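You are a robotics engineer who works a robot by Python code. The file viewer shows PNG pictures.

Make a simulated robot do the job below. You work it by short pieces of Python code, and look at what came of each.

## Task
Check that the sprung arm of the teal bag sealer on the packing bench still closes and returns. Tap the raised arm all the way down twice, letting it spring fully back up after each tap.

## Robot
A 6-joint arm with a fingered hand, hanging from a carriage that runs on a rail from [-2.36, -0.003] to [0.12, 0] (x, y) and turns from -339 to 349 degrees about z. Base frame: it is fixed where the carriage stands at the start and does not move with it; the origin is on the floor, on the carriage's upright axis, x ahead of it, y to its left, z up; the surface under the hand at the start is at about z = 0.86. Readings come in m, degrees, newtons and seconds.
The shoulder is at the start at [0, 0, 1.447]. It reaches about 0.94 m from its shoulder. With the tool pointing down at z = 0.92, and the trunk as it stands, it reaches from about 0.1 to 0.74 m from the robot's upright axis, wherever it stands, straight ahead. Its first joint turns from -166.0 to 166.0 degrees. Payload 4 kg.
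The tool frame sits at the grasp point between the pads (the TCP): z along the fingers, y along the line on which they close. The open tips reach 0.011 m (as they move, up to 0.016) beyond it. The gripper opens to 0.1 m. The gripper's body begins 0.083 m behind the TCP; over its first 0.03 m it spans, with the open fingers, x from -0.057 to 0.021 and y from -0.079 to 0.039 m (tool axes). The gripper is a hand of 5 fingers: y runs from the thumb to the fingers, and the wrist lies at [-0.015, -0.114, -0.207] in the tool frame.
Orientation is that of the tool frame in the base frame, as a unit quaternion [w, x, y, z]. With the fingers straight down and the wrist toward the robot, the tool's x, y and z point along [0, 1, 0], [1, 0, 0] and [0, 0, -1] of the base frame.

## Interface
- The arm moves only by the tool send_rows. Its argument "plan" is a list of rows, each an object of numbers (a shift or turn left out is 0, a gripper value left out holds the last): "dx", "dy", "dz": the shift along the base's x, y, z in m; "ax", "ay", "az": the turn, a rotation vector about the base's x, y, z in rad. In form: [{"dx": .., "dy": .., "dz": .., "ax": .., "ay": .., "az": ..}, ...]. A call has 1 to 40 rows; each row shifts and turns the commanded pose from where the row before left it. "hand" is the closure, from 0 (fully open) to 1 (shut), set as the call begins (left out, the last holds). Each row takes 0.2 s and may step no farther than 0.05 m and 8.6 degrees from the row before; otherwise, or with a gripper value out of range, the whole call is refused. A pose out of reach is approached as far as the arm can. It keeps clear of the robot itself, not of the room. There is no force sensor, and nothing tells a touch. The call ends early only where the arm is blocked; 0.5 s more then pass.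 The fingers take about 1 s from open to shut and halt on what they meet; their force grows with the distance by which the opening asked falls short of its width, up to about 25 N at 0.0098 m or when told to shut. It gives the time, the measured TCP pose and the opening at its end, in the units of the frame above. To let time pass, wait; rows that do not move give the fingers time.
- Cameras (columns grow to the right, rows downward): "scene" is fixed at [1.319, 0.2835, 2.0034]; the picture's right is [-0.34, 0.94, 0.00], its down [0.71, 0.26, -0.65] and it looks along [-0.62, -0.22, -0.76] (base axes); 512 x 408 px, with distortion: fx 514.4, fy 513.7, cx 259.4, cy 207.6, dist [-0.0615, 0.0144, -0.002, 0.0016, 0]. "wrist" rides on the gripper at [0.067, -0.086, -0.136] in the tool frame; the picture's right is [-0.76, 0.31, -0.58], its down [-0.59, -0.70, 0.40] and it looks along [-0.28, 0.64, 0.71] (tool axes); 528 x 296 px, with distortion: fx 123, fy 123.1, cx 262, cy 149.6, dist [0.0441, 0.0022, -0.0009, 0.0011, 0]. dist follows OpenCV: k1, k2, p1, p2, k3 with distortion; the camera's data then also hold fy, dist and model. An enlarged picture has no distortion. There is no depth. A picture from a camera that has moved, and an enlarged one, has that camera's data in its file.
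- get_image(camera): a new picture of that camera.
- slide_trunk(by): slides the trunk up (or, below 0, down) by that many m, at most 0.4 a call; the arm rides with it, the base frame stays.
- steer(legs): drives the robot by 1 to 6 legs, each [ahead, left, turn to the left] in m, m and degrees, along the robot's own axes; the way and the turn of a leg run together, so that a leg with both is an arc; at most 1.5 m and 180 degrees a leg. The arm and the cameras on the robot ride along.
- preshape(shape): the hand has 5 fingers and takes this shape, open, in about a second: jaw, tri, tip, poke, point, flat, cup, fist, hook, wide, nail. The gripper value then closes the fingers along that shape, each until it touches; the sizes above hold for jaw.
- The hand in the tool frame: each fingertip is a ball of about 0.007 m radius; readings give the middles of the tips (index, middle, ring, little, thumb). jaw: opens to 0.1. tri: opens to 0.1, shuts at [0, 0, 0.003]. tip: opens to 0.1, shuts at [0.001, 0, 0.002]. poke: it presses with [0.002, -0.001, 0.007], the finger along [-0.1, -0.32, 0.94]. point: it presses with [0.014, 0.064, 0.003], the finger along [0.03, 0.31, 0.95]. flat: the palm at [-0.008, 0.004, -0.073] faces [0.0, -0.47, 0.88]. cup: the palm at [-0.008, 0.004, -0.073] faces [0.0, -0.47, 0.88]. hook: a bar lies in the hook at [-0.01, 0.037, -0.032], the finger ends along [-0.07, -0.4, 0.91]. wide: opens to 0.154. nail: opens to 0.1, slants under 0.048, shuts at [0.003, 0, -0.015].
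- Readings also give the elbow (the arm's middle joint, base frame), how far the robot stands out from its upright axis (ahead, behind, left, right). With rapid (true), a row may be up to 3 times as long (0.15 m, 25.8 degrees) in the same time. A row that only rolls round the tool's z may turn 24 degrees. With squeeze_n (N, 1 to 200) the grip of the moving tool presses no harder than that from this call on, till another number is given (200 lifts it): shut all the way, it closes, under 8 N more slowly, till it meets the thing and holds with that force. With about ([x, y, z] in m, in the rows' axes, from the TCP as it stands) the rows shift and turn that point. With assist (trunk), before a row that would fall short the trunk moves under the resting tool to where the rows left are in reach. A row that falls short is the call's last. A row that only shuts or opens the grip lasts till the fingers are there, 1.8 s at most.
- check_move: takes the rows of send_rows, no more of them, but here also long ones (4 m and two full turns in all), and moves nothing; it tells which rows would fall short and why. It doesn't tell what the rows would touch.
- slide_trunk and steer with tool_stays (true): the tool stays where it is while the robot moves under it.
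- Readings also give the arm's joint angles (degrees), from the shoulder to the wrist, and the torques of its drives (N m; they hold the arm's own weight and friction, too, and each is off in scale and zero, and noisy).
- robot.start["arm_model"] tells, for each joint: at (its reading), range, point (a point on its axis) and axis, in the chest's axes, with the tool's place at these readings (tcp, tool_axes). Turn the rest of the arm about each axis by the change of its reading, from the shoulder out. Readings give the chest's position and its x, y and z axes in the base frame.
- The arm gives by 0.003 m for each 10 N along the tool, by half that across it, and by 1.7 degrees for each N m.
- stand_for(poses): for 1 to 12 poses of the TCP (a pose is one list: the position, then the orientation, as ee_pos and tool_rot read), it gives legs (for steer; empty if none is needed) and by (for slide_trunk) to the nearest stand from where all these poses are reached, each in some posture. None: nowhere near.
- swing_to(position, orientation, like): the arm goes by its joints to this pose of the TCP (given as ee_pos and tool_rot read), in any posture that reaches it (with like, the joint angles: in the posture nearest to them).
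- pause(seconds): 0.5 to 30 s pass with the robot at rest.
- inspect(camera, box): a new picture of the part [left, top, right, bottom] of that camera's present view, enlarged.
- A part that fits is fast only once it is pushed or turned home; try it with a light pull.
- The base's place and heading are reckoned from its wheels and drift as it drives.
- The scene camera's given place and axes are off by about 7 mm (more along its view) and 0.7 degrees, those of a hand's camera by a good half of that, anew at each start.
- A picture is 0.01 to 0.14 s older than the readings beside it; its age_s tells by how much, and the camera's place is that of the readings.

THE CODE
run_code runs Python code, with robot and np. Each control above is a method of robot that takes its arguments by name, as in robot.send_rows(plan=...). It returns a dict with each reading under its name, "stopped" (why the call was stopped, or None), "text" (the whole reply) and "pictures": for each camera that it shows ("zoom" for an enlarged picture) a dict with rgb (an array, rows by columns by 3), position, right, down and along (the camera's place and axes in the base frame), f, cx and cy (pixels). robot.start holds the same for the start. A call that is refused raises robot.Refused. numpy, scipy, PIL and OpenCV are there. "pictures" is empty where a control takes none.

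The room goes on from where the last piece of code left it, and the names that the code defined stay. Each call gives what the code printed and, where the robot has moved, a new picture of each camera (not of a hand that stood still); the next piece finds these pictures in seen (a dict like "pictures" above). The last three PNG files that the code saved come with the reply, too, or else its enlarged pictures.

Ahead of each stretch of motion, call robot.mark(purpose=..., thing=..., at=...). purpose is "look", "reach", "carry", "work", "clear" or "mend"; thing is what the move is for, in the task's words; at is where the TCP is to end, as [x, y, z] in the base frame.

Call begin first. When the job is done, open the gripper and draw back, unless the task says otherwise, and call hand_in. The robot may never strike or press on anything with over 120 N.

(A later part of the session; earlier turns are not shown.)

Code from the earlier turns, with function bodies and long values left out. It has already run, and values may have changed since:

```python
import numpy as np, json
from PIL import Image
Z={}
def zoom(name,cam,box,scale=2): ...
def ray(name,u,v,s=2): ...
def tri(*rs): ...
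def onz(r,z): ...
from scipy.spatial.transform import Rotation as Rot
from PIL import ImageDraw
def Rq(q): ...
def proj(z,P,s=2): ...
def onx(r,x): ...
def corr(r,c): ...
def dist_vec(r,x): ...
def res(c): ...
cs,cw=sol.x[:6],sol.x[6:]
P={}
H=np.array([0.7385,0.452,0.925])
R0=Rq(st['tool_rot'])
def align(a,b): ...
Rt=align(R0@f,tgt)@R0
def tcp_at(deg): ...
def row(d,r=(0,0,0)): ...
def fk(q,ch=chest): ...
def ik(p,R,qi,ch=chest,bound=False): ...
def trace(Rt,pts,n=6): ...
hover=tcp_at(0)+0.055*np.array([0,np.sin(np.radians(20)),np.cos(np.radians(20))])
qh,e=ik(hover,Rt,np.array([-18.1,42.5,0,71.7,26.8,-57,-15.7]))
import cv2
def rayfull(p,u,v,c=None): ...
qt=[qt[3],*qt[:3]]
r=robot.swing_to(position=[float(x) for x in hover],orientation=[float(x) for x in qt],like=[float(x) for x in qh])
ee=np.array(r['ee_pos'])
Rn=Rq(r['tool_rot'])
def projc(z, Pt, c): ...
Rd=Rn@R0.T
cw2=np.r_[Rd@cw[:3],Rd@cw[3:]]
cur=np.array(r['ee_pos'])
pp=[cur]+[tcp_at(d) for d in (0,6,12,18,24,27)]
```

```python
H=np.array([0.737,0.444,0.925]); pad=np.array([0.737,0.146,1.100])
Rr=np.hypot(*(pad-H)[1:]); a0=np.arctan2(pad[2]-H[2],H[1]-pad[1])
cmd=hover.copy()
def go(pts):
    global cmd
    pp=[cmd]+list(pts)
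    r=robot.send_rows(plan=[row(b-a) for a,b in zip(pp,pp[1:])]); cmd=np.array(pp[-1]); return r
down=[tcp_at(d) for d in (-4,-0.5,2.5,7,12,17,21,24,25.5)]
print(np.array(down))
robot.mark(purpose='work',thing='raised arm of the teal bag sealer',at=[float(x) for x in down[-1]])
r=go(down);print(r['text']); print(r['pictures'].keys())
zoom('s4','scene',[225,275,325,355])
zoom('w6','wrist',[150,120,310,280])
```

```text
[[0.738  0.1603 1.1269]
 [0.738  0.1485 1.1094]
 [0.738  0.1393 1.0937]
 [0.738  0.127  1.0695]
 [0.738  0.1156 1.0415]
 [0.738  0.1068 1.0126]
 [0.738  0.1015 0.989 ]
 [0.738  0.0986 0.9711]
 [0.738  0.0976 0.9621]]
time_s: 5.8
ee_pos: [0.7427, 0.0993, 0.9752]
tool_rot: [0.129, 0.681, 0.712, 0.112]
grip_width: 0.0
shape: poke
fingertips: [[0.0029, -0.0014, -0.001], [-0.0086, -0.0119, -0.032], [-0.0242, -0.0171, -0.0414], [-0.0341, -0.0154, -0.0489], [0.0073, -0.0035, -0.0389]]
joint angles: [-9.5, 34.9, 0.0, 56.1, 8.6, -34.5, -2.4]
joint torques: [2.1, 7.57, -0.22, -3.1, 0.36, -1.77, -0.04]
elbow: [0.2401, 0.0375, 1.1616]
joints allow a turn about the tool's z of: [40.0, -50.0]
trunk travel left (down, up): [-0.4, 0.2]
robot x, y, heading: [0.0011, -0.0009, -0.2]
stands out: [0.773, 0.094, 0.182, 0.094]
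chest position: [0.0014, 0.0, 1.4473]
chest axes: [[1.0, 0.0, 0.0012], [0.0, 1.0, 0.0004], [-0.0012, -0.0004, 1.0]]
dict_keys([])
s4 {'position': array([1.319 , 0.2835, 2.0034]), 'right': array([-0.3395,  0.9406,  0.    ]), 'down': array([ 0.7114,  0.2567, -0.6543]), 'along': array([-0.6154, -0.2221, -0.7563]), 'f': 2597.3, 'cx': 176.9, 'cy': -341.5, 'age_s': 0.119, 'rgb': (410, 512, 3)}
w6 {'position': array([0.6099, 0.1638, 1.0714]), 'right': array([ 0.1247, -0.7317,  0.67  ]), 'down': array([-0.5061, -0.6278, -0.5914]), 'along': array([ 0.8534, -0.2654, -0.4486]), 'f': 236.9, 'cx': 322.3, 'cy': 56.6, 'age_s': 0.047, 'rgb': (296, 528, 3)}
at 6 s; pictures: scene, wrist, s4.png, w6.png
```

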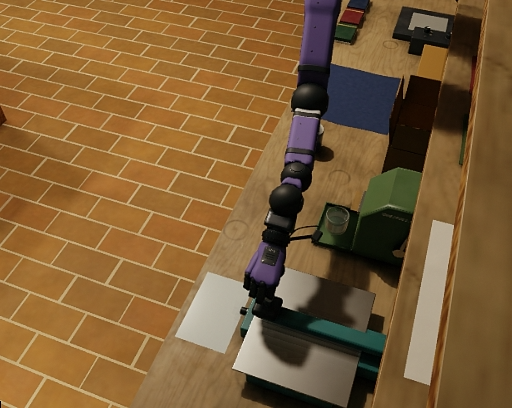

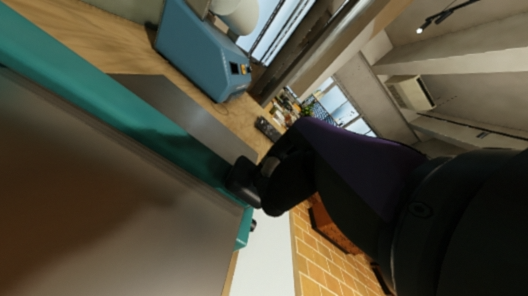

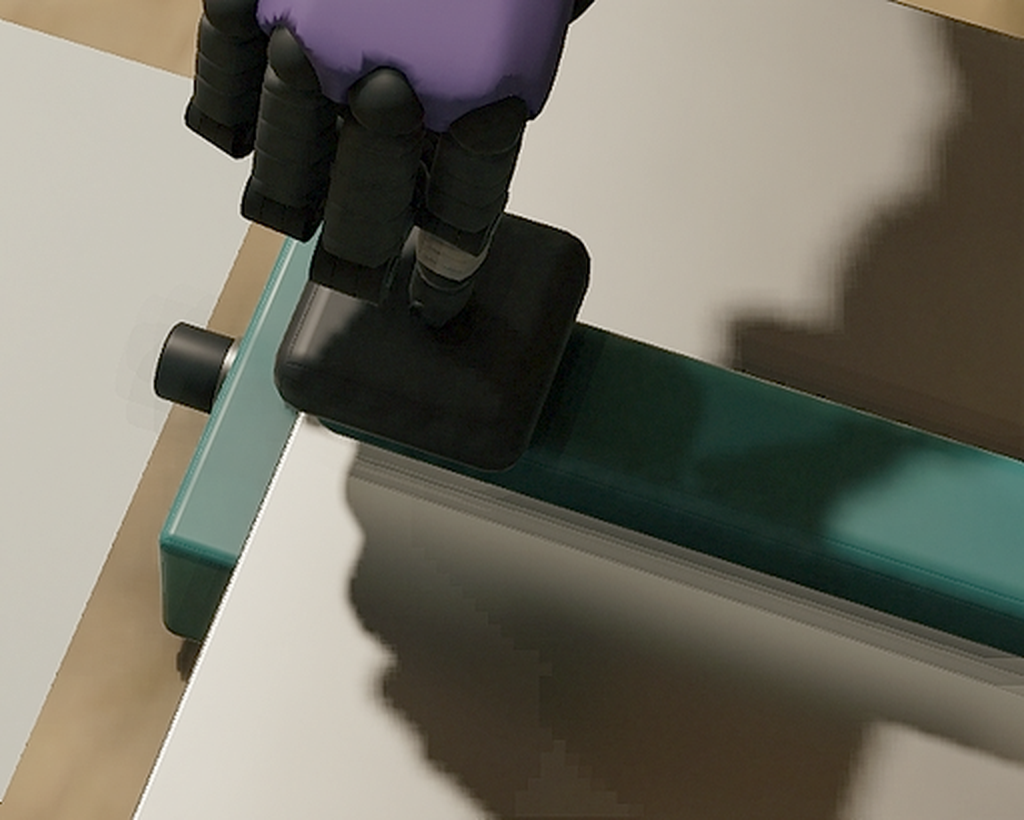

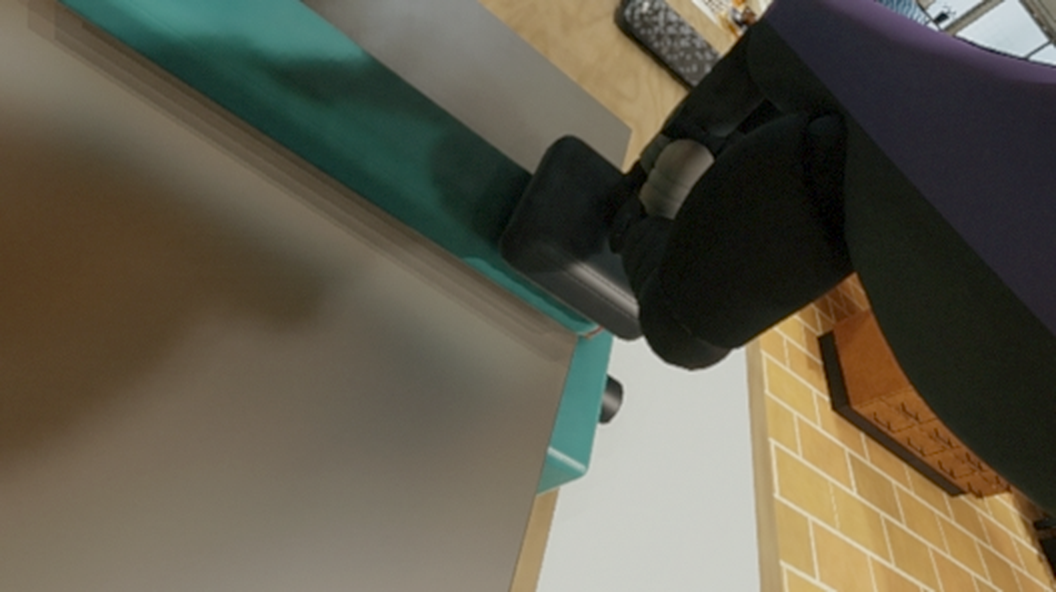

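```python
zoom('w7','wrist',[225,185,270,225])
zoom('s5','scene',[235,290,295,338])
Rn=Rq(r['tool_rot']);Rd=Rn@R0.T; cw3=np.r_[Rd@cw[:3],Rd@cw[3:]]
for nm,a,b in [('pad b-x',(578,245),(522,232)),('pad b+x',(515,425),(570,140))]:
    print(nm,*tri(corr(ray('s4',*a),cs),corr(ray('w6',*b),cw3)))
def rotH(p,deg,H=H):
    return H+Rot.from_rotvec([np.radians(deg),0,0]).apply(p-H)
for deg in (22,23,24,25):
    print(deg,[ (k,np.round(projc(Z['s4'],rotH(P[k],deg),cs))) for k in ('pad b-x','pad b+x','pad f+x')], rotH(P['red -x'],deg), projc(Z['w7'],rotH(P['red -x'],deg),cw3))
print(projc(Z['w7'],P['strip f-x'],cw3))
```

```text
w7 {'position': array([0.6099, 0.1638, 1.0714]), 'right': array([ 0.1247, -0.7317,  0.67  ]), 'down': array([-0.5061, -0.6278, -0.5914]), 'along': array([ 0.8534, -0.2654, -0.4486]), 'f': 933.3, 'cx': 373.2, 'cy': -266.9, 'age_s': 0.047, 'rgb': (296, 528, 3)}
s5 {'position': array([1.319 , 0.2835, 2.0034]), 'right': array([-0.3395,  0.9406,  0.    ]), 'down': array([ 0.7114,  0.2567, -0.6543]), 'along': array([-0.6154, -0.2221, -0.7563]), 'f': 4334.7, 'cx': 209.2, 'cy': -697.1, 'age_s': 0.119, 'rgb': (410, 512, 3)}
pad b-x [0.712  0.1296 0.9601] [np.float64(0.0008294719846466505), np.float64(0.0008294719846466183)]
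pad b+x [0.7617 0.13   0.9622] [np.float64(0.0020226070541986413), np.float64(0.0020226070541986153)]
22 [('pad b-x', array([564., 212.])), ('pad b+x', array([493., 389.])), ('pad f+x', array([280., 318.]))] [0.7347 0.066  0.9372] [701.9026 221.691 ]
23 [('pad b-x', array([559., 224.])), ('pad b+x', array([488., 400.])), ('pad f+x', array([277., 331.]))] [0.7347 0.0658 0.9306] [661.4172 248.2737]
24 [('pad b-x', array([555., 235.])), ('pad b+x', array([485., 411.])), ('pad f+x', array([274., 344.]))] [0.7347 0.0658 0.924 ] [621.3322 273.5072]
25 [('pad b-x', array([552., 247.])), ('pad b+x', array([481., 423.])), ('pad f+x', array([271., 358.]))] [0.7347 0.0659 0.9174] [581.6236 297.455 ]
[510.487  313.7469]
at 6 s; pictures: w7.png, s5.png
```

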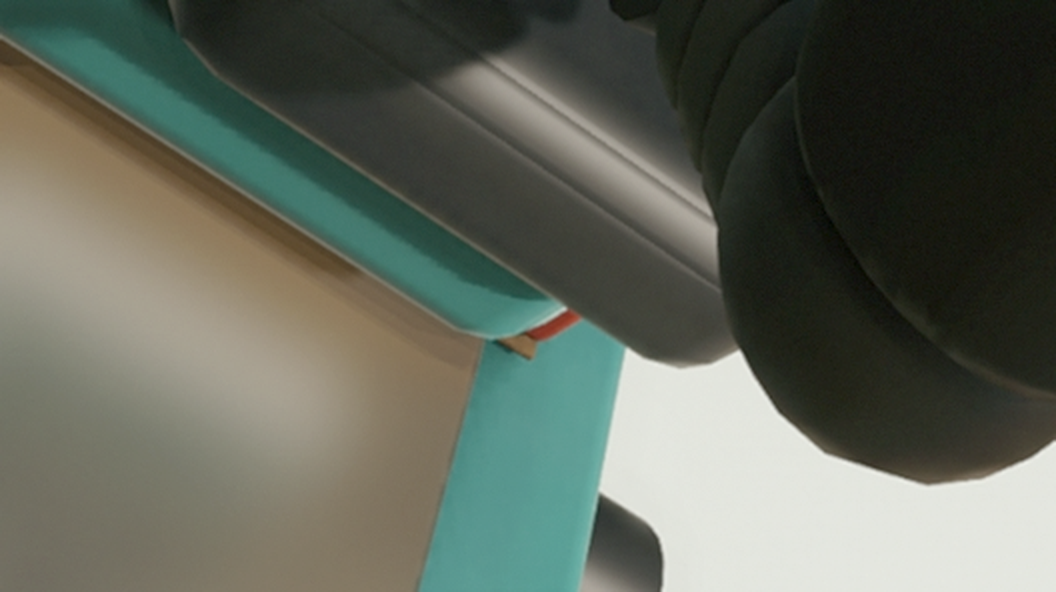

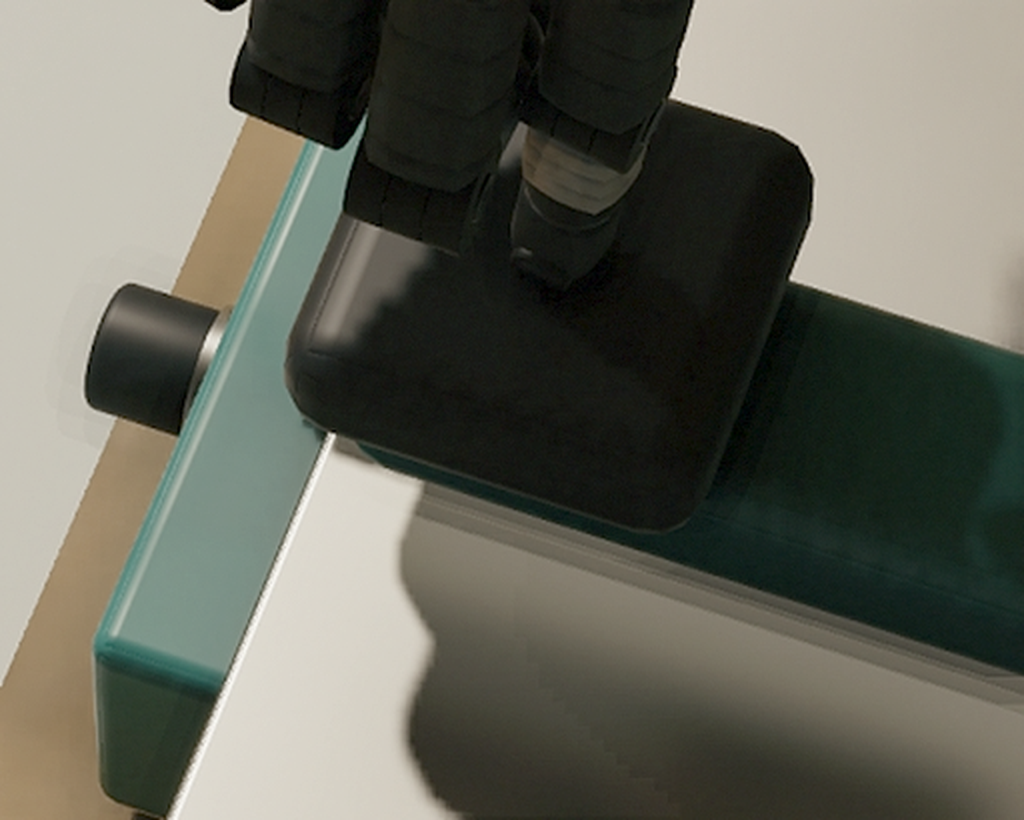

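```python
im=Image.fromarray(Z['w7']['rgb']).crop((230,140,310,195)).resize((1120,770),Image.BICUBIC)
a=(np.asarray(im)/255.)**0.7*255;Image.fromarray(a.astype(np.uint8)).save('crop.png')
s=P['strip f-x']
for d in ([0,0,0],[0.01,0,0],[0,0.01,0],[0,0,0.01]): print(d,(projc(Z['w7'],s+np.array(d),cw3)-projc(Z['w7'],s,cw3))*7)
```

```text
[0, 0, 0] [0. 0.]
[0.01, 0, 0] [ 141.9283 -552.2334]
[0, 0.01, 0] [-498.7836 -329.0148]
[0, 0, 0.01] [ 403.8292 -254.9589]
at 6 s; pictures: crop.png
```

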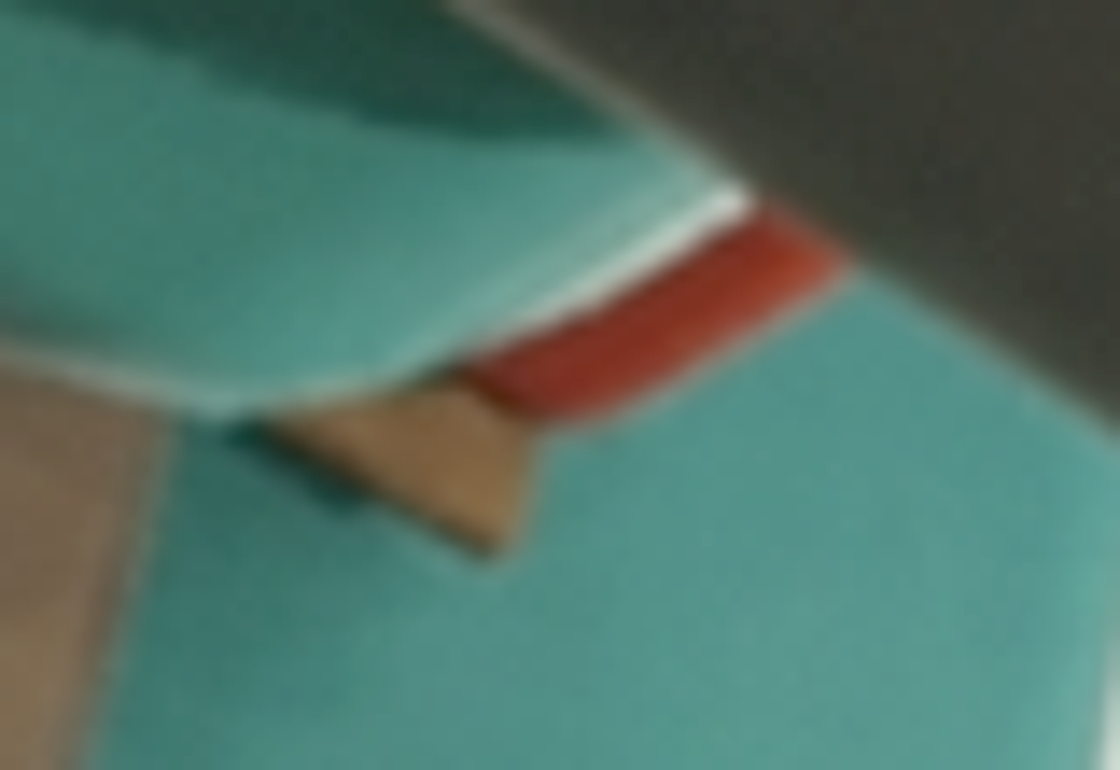

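```python
up=[tcp_at(d) for d in (22,16,10,4,-1,-4)]
robot.mark(purpose='work',thing='raised arm of the teal bag sealer',at=[float(x) for x in up[-1]])
r=go(up);print(r['text'])
zoom('s6','scene',[230,250,330,330])
zoom('w8','wrist',[150,120,310,280])
im=Image.open('s6.png');d=ImageDraw.Draw(im)
for k,t in P.items():
    u,v=projc(Z['s6'],t,cs); d.ellipse([u-3,v-3,u+3,v+3],outline='lime')
im.save('s6.png')
```

```text
time_s: 7.5
ee_pos: [0.7379, 0.1594, 1.1264]
tool_rot: [0.124, 0.683, 0.712, 0.103]
grip_width: 0.0
shape: poke
fingertips: [[0.0032, 0.0022, -0.0001], [-0.0086, -0.0119, -0.032], [-0.0242, -0.0171, -0.0414], [-0.0341, -0.0154, -0.0489], [0.0073, -0.0035, -0.0389]]
joint angles: [-17.7, 41.4, 0.0, 72.3, 26.1, -56.6, -14.9]
joint torques: [1.04, 23.7, -0.43, 6.03, -0.34, 1.45, 0.25]
elbow: [0.2593, 0.082, 1.1924]
joints allow a turn about the tool's z of: [50.0, -70.0]
trunk travel left (down, up): [-0.4, 0.2]
robot x, y, heading: [0.0012, -0.0009, -0.2]
stands out: [0.77, 0.096, 0.243, 0.094]
chest position: [0.0002, -0.0004, 1.4471]
chest axes: [[1.0, -0.0001, -0.0001], [0.0001, 1.0, -0.0001], [0.0001, 0.0001, 1.0]]
s6 {'position': array([1.319 , 0.2835, 2.0034]), 'right': array([-0.3395,  0.9406,  0.    ]), 'down': array([ 0.7114,  0.2567, -0.6543]), 'along': array([-0.6154, -0.2221, -0.7563]), 'f': 2608.0, 'cx': 151.3, 'cy': -215.7, 'age_s': 0.079, 'rgb': (410, 512, 3)}
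w8 {'position': array([0.6094, 0.225 , 1.2255]), 'right': array([ 0.1363, -0.7281,  0.6718]), 'down': array([-0.5197, -0.6299, -0.5771]), 'along': array([ 0.8433, -0.2705, -0.4643]), 'f': 236.9, 'cx': 322.3, 'cy': 56.6, 'age_s': 0.041, 'rgb': (296, 528, 3)}
at 7 s; pictures: scene, wrist, w8.png, s6.png
```

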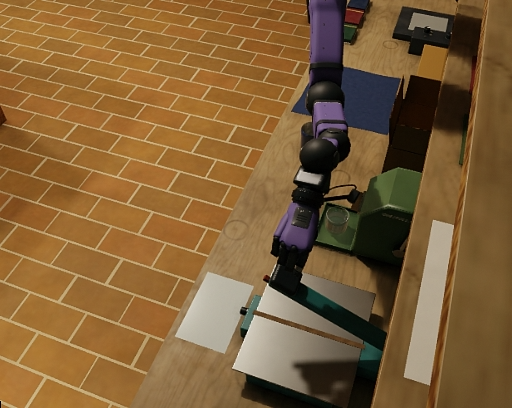

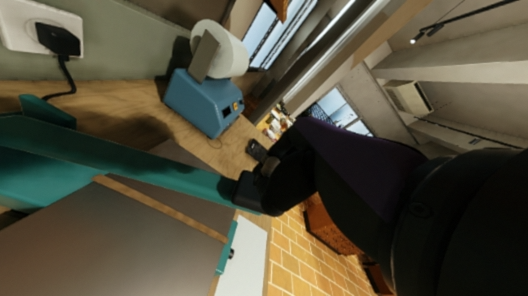

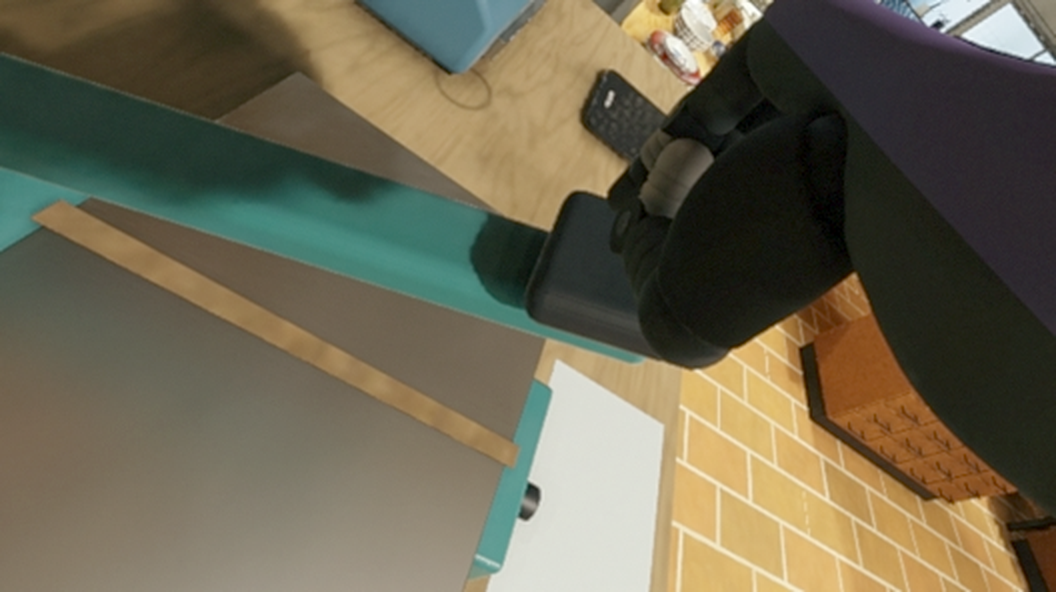

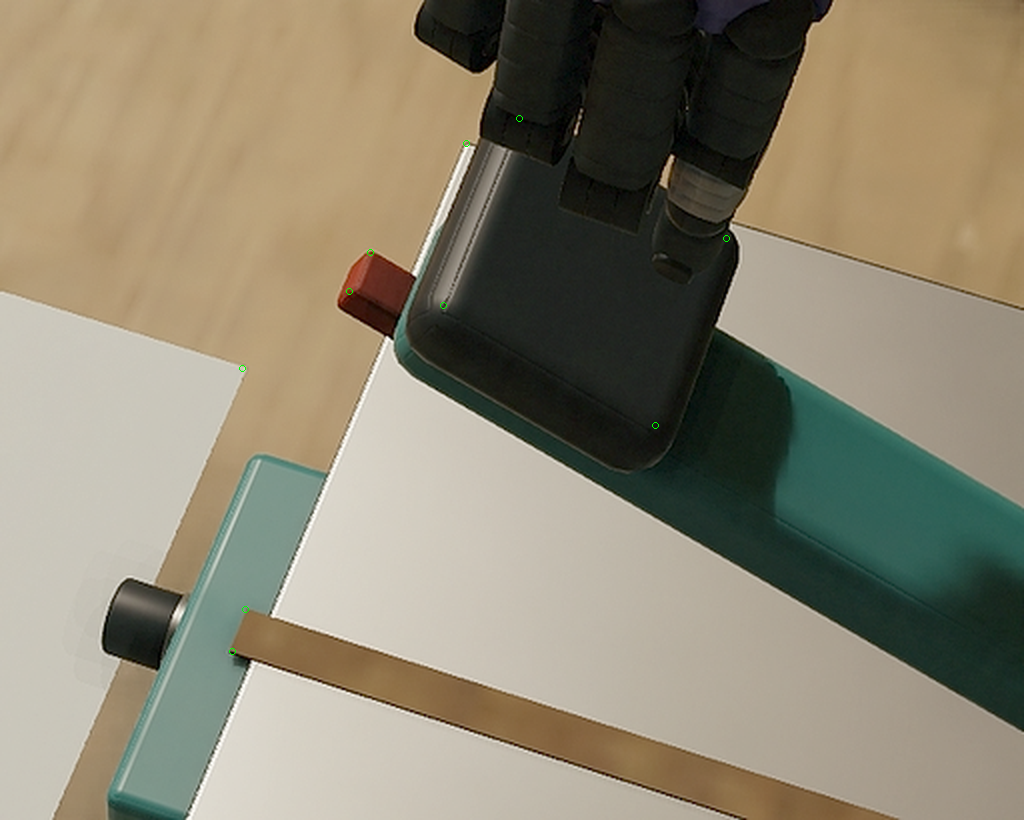

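```python
down=[tcp_at(d) for d in (-0.5,2.5,7,12,17,21,24,26)]
robot.mark(purpose='work',thing='raised arm of the teal bag sealer',at=[float(x) for x in down[-1]])
r=go(down);print(r['text'])
zoom('w9','wrist',[225,185,270,225])
zoom('s7','scene',[235,290,295,338])
A=cv2.cvtColor(Z['s5']['rgb'],cv2.COLOR_RGB2GRAY).astype(np.float32);B=cv2.cvtColor(Z['s7']['rgb'],cv2.COLOR_RGB2GRAY).astype(np.float32)
for nm,(x0,y0,x1,y1) in dict(padback=(350,50,430,150),padfront=(135,150,200,225),knob=(30,130,120,230)).items():
    m=cv2.matchTemplate(B[y0-15:y1+15,x0-15:x1+15],A[y0:y1,x0:x1],cv2.TM_CCOEFF_NORMED);print(nm,np.array(cv2.minMaxLoc(m)[3])-15,m.max())
```

```text
time_s: 9.6
ee_pos: [0.7438, 0.0991, 0.9752]
tool_rot: [0.129, 0.681, 0.712, 0.115]
grip_width: 0.0
shape: poke
fingertips: [[0.0029, -0.0018, -0.0006], [-0.0086, -0.0119, -0.032], [-0.0242, -0.0171, -0.0414], [-0.0341, -0.0154, -0.0489], [0.0073, -0.0035, -0.0389]]
joint angles: [-9.3, 34.8, 0.0, 56.0, 8.3, -34.1, -2.2]
joint torques: [3.41, 4.19, -0.3, -5.5, 0.83, -2.69, -0.2]
elbow: [0.2411, 0.0389, 1.1612]
joints allow a turn about the tool's z of: [40.0, -50.0]
trunk travel left (down, up): [-0.4, 0.2]
robot x, y, heading: [0.0011, -0.0009, -0.2]
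stands out: [0.774, 0.094, 0.181, 0.094]
chest position: [0.0019, 0.0002, 1.4469]
chest axes: [[1.0, 0.0001, 0.0015], [-0.0001, 1.0, 0.0007], [-0.0015, -0.0007, 1.0]]
w9 {'position': array([0.6117, 0.1624, 1.0723]), 'right': array([ 0.1214, -0.7341,  0.6682]), 'down': array([-0.503 , -0.6257, -0.5961]), 'along': array([ 0.8556, -0.2637, -0.4452]), 'f': 933.3, 'cx': 373.2, 'cy': -266.9, 'age_s': 0.032, 'rgb': (296, 528, 3)}
s7 {'position': array([1.319 , 0.2835, 2.0034]), 'right': array([-0.3395,  0.9406,  0.    ]), 'down': array([ 0.7114,  0.2567, -0.6543]), 'along': array([-0.6154, -0.2221, -0.7563]), 'f': 4334.7, 'cx': 209.2, 'cy': -697.1, 'age_s': 0.104, 'rgb': (410, 512, 3)}
padback [0 0] 0.99988467
padfront [0 0] 0.9989026
knob [0 0] 0.99982643
at 10 s; pictures: scene, wrist, w9.png, s7.png
```

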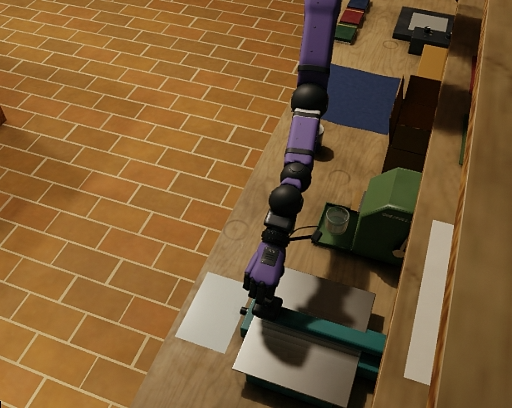

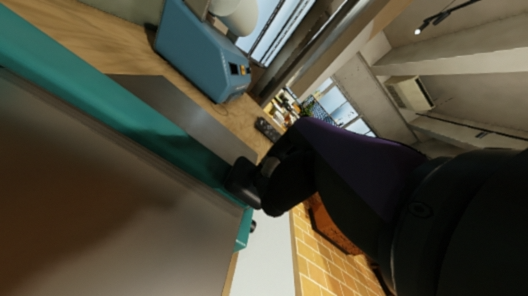

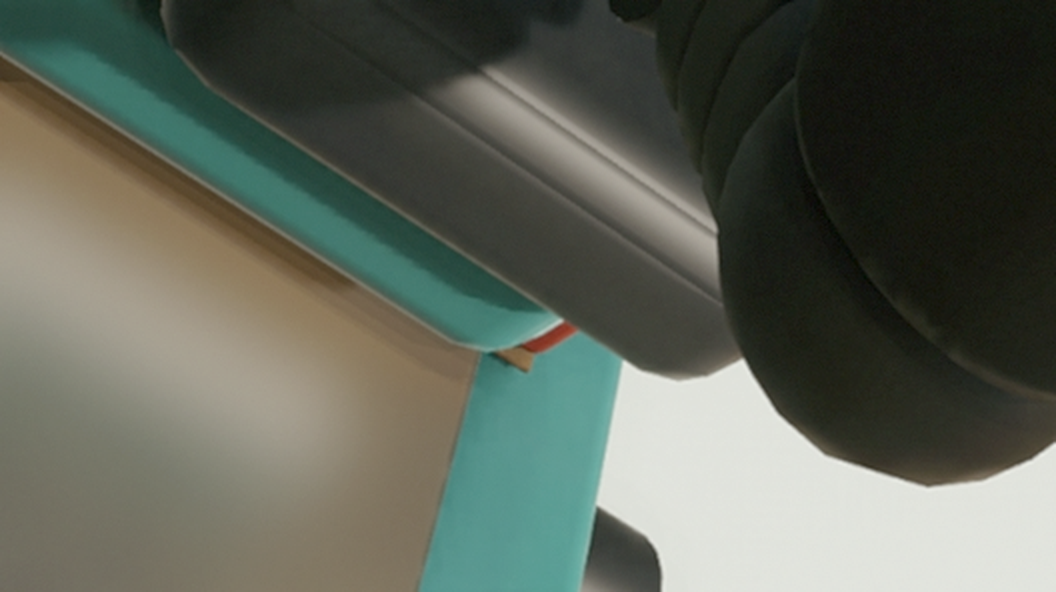

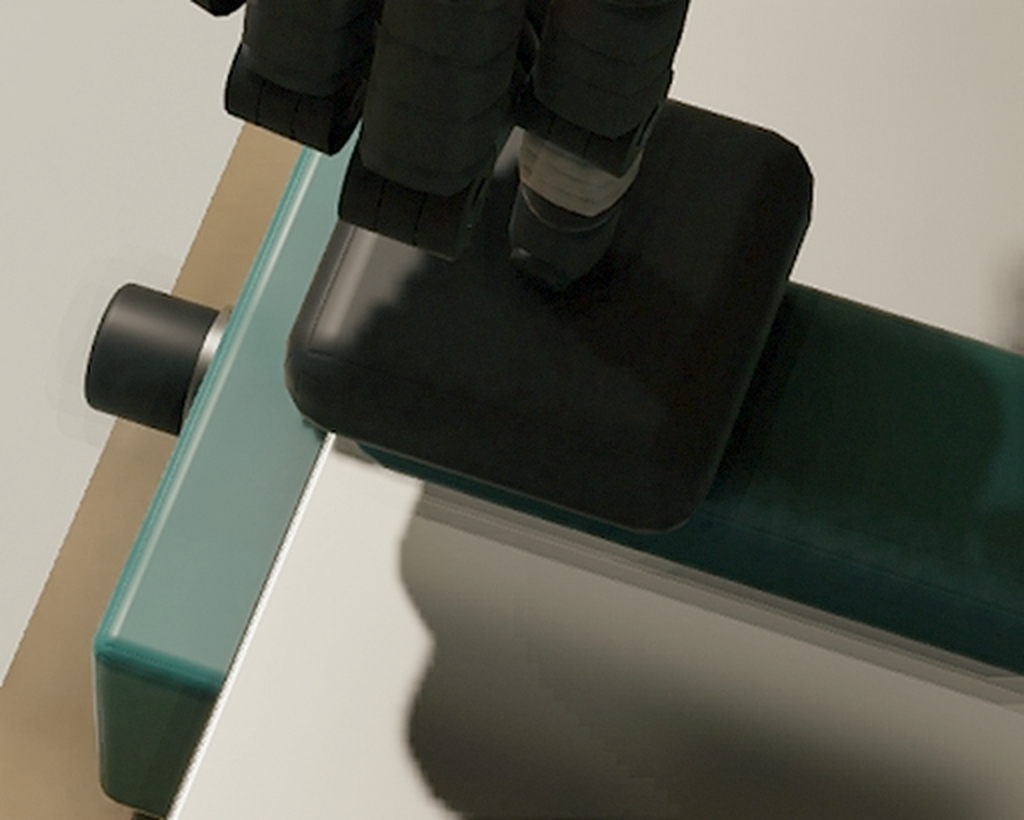

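```python
up=[tcp_at(d) for d in (22,16,10,4,-2)]+[np.array(p) for p in ([0.733,0.158,1.155],[0.720,0.152,1.190],[0.705,0.140,1.215])]
pp=[cmd]+up
ck=robot.check_move(plan=[row(b-a) for a,b in zip(pp,pp[1:])])['text'];print(ck)
print(ik(up[-1],Rt,qh))
if ck.startswith('every row'):
    robot.mark(purpose='clear',thing='raised arm of the teal bag sealer',at=[float(x) for x in up[-1]])
    r=go(up);print(r['text'])
    if r['stopped'] is None and r['ee_pos'][2]>1.2:
        r=robot.preshape(shape='jaw');print(r['text'])
    zoom('s8','scene',[230,250,330,330])
    A=cv2.cvtColor(Z['s1']['rgb'],cv2.COLOR_RGB2GRAY).astype(np.float32);B=cv2.cvtColor(Z['s8']['rgb'],cv2.COLOR_RGB2GRAY).astype(np.float32)
    for nm,(x0,y0,x1,y1) in dict(red=(160,115,215,180),pad=(190,150,330,245),knob=(40,280,130,345)).items():
        m=cv2.matchTemplate(B[y0-15:y1+15,x0-15:x1+15],A[y0:y1,x0:x1],cv2.TM_CCOEFF_NORMED);print(nm,np.array(cv2.minMaxLoc(m)[3])-15,m.max())
```

```text
every row is in reach
fingertips at the last pose, as now bent (base frame): [[0.703, 0.143, 1.215], [0.684, 0.131, 1.242], [0.677, 0.116, 1.25], [0.676, 0.106, 1.258], [0.689, 0.148, 1.251]]
(array([-19.2796,  44.9198,   0.    ,  85.1408,  48.1857, -69.4715,
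       -38.3219]), np.float64(1.877793900225048e-08))
time_s: 11.8
ee_pos: [0.7046, 0.1407, 1.2168]
tool_rot: [0.125, 0.682, 0.713, 0.103]
grip_width: 0.0
shape: poke
fingertips: [[0.0034, 0.0007, 0.0004], [-0.0086, -0.0119, -0.032], [-0.0242, -0.0171, -0.0414], [-0.0341, -0.0154, -0.0489], [0.0073, -0.0035, -0.0389]]
joint angles: [-19.3, 44.9, 0.0, 85.4, 48.5, -69.6, -38.5]
joint torques: [0.48, 23.73, -0.34, 4.9, -0.6, 1.32, 0.2]
elbow: [0.2706, 0.0934, 1.21]
joints allow a turn about the tool's z of: [40.0, 0.0]
trunk travel left (down, up): [-0.4, 0.2]
robot x, y, heading: [0.0012, -0.0009, -0.2]
stands out: [0.737, 0.097, 0.226, 0.094]
chest position: [-0.0006, -0.0003, 1.4474]
chest axes: [[1.0, 0.0, 0.0], [0.0, 1.0, 0.0], [0.0, 0.0, 1.0]]
time_s: 12.7
ee_pos: [0.7048, 0.1405, 1.2163]
tool_rot: [0.124, 0.683, 0.713, 0.102]
grip_width: 0.0965
shape: jaw
fingertips: [[0.0059, 0.0545, 0.0], [-0.0109, 0.0484, 0.0047], [-0.0271, 0.0481, 0.0026], [-0.043, 0.0455, -0.0172], [0.0, -0.0554, 0.0041]]
joint angles: [-19.3, 44.9, 0.0, 85.3, 48.6, -69.5, -38.6]
joint torques: [0.56, 23.18, -0.13, 5.21, -0.65, 1.3, 0.15]
elbow: [0.2721, 0.0953, 1.2096]
trunk travel left (down, up): [-0.4, 0.2]
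robot x, y, heading: [0.0012, -0.0009, -0.2]
stands out: [0.767, 0.097, 0.226, 0.094]
chest position: [-0.0006, -0.0003, 1.4474]
chest axes: [[1.0, 0.0, 0.0], [0.0, 1.0, 0.0], [0.0, 0.0, 1.0]]
s8 {'position': array([1.319 , 0.2835, 2.0034]), 'right': array([-0.3395,  0.9406,  0.    ]), 'down': array([ 0.7114,  0.2567, -0.6543]), 'along': array([-0.6154, -0.2221, -0.7563]), 'f': 2608.0, 'cx': 151.3, 'cy': -215.7, 'age_s': 0.109, 'rgb': (410, 512, 3)}
red [0 0] 0.9996982
pad [0 0] 0.999373
knob [0 0] 0.999719
at 13 s; pictures: scene, wrist, s8.png
```

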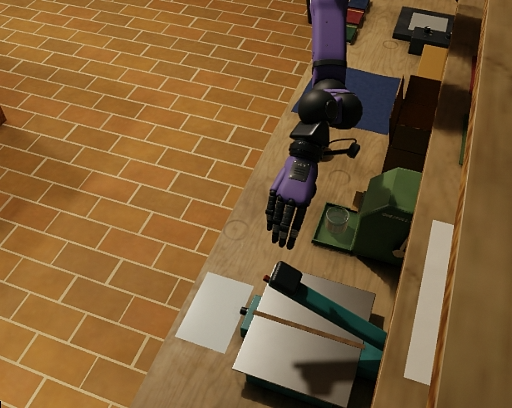

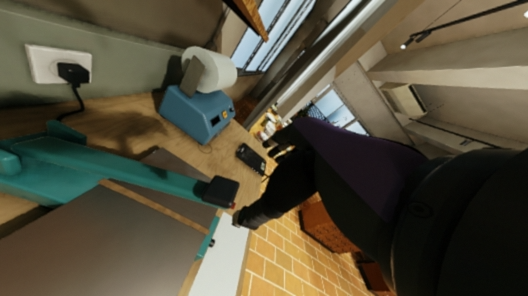

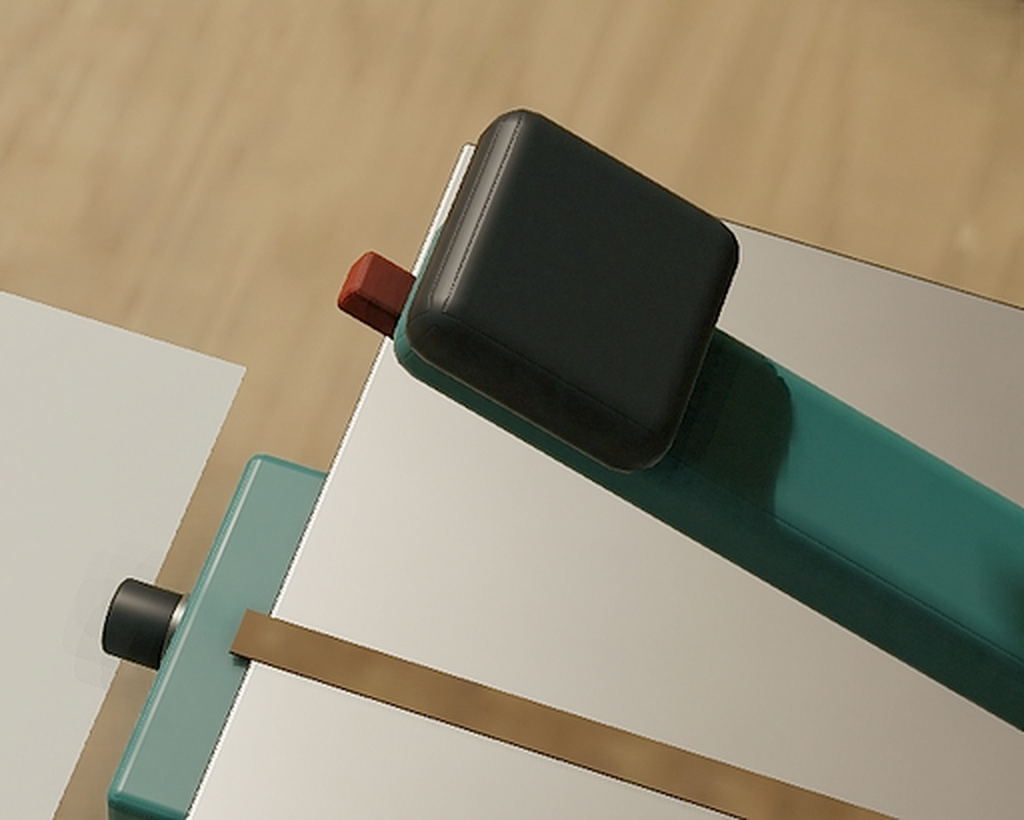

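Request:
hand_in()

```text
Handed in.
```

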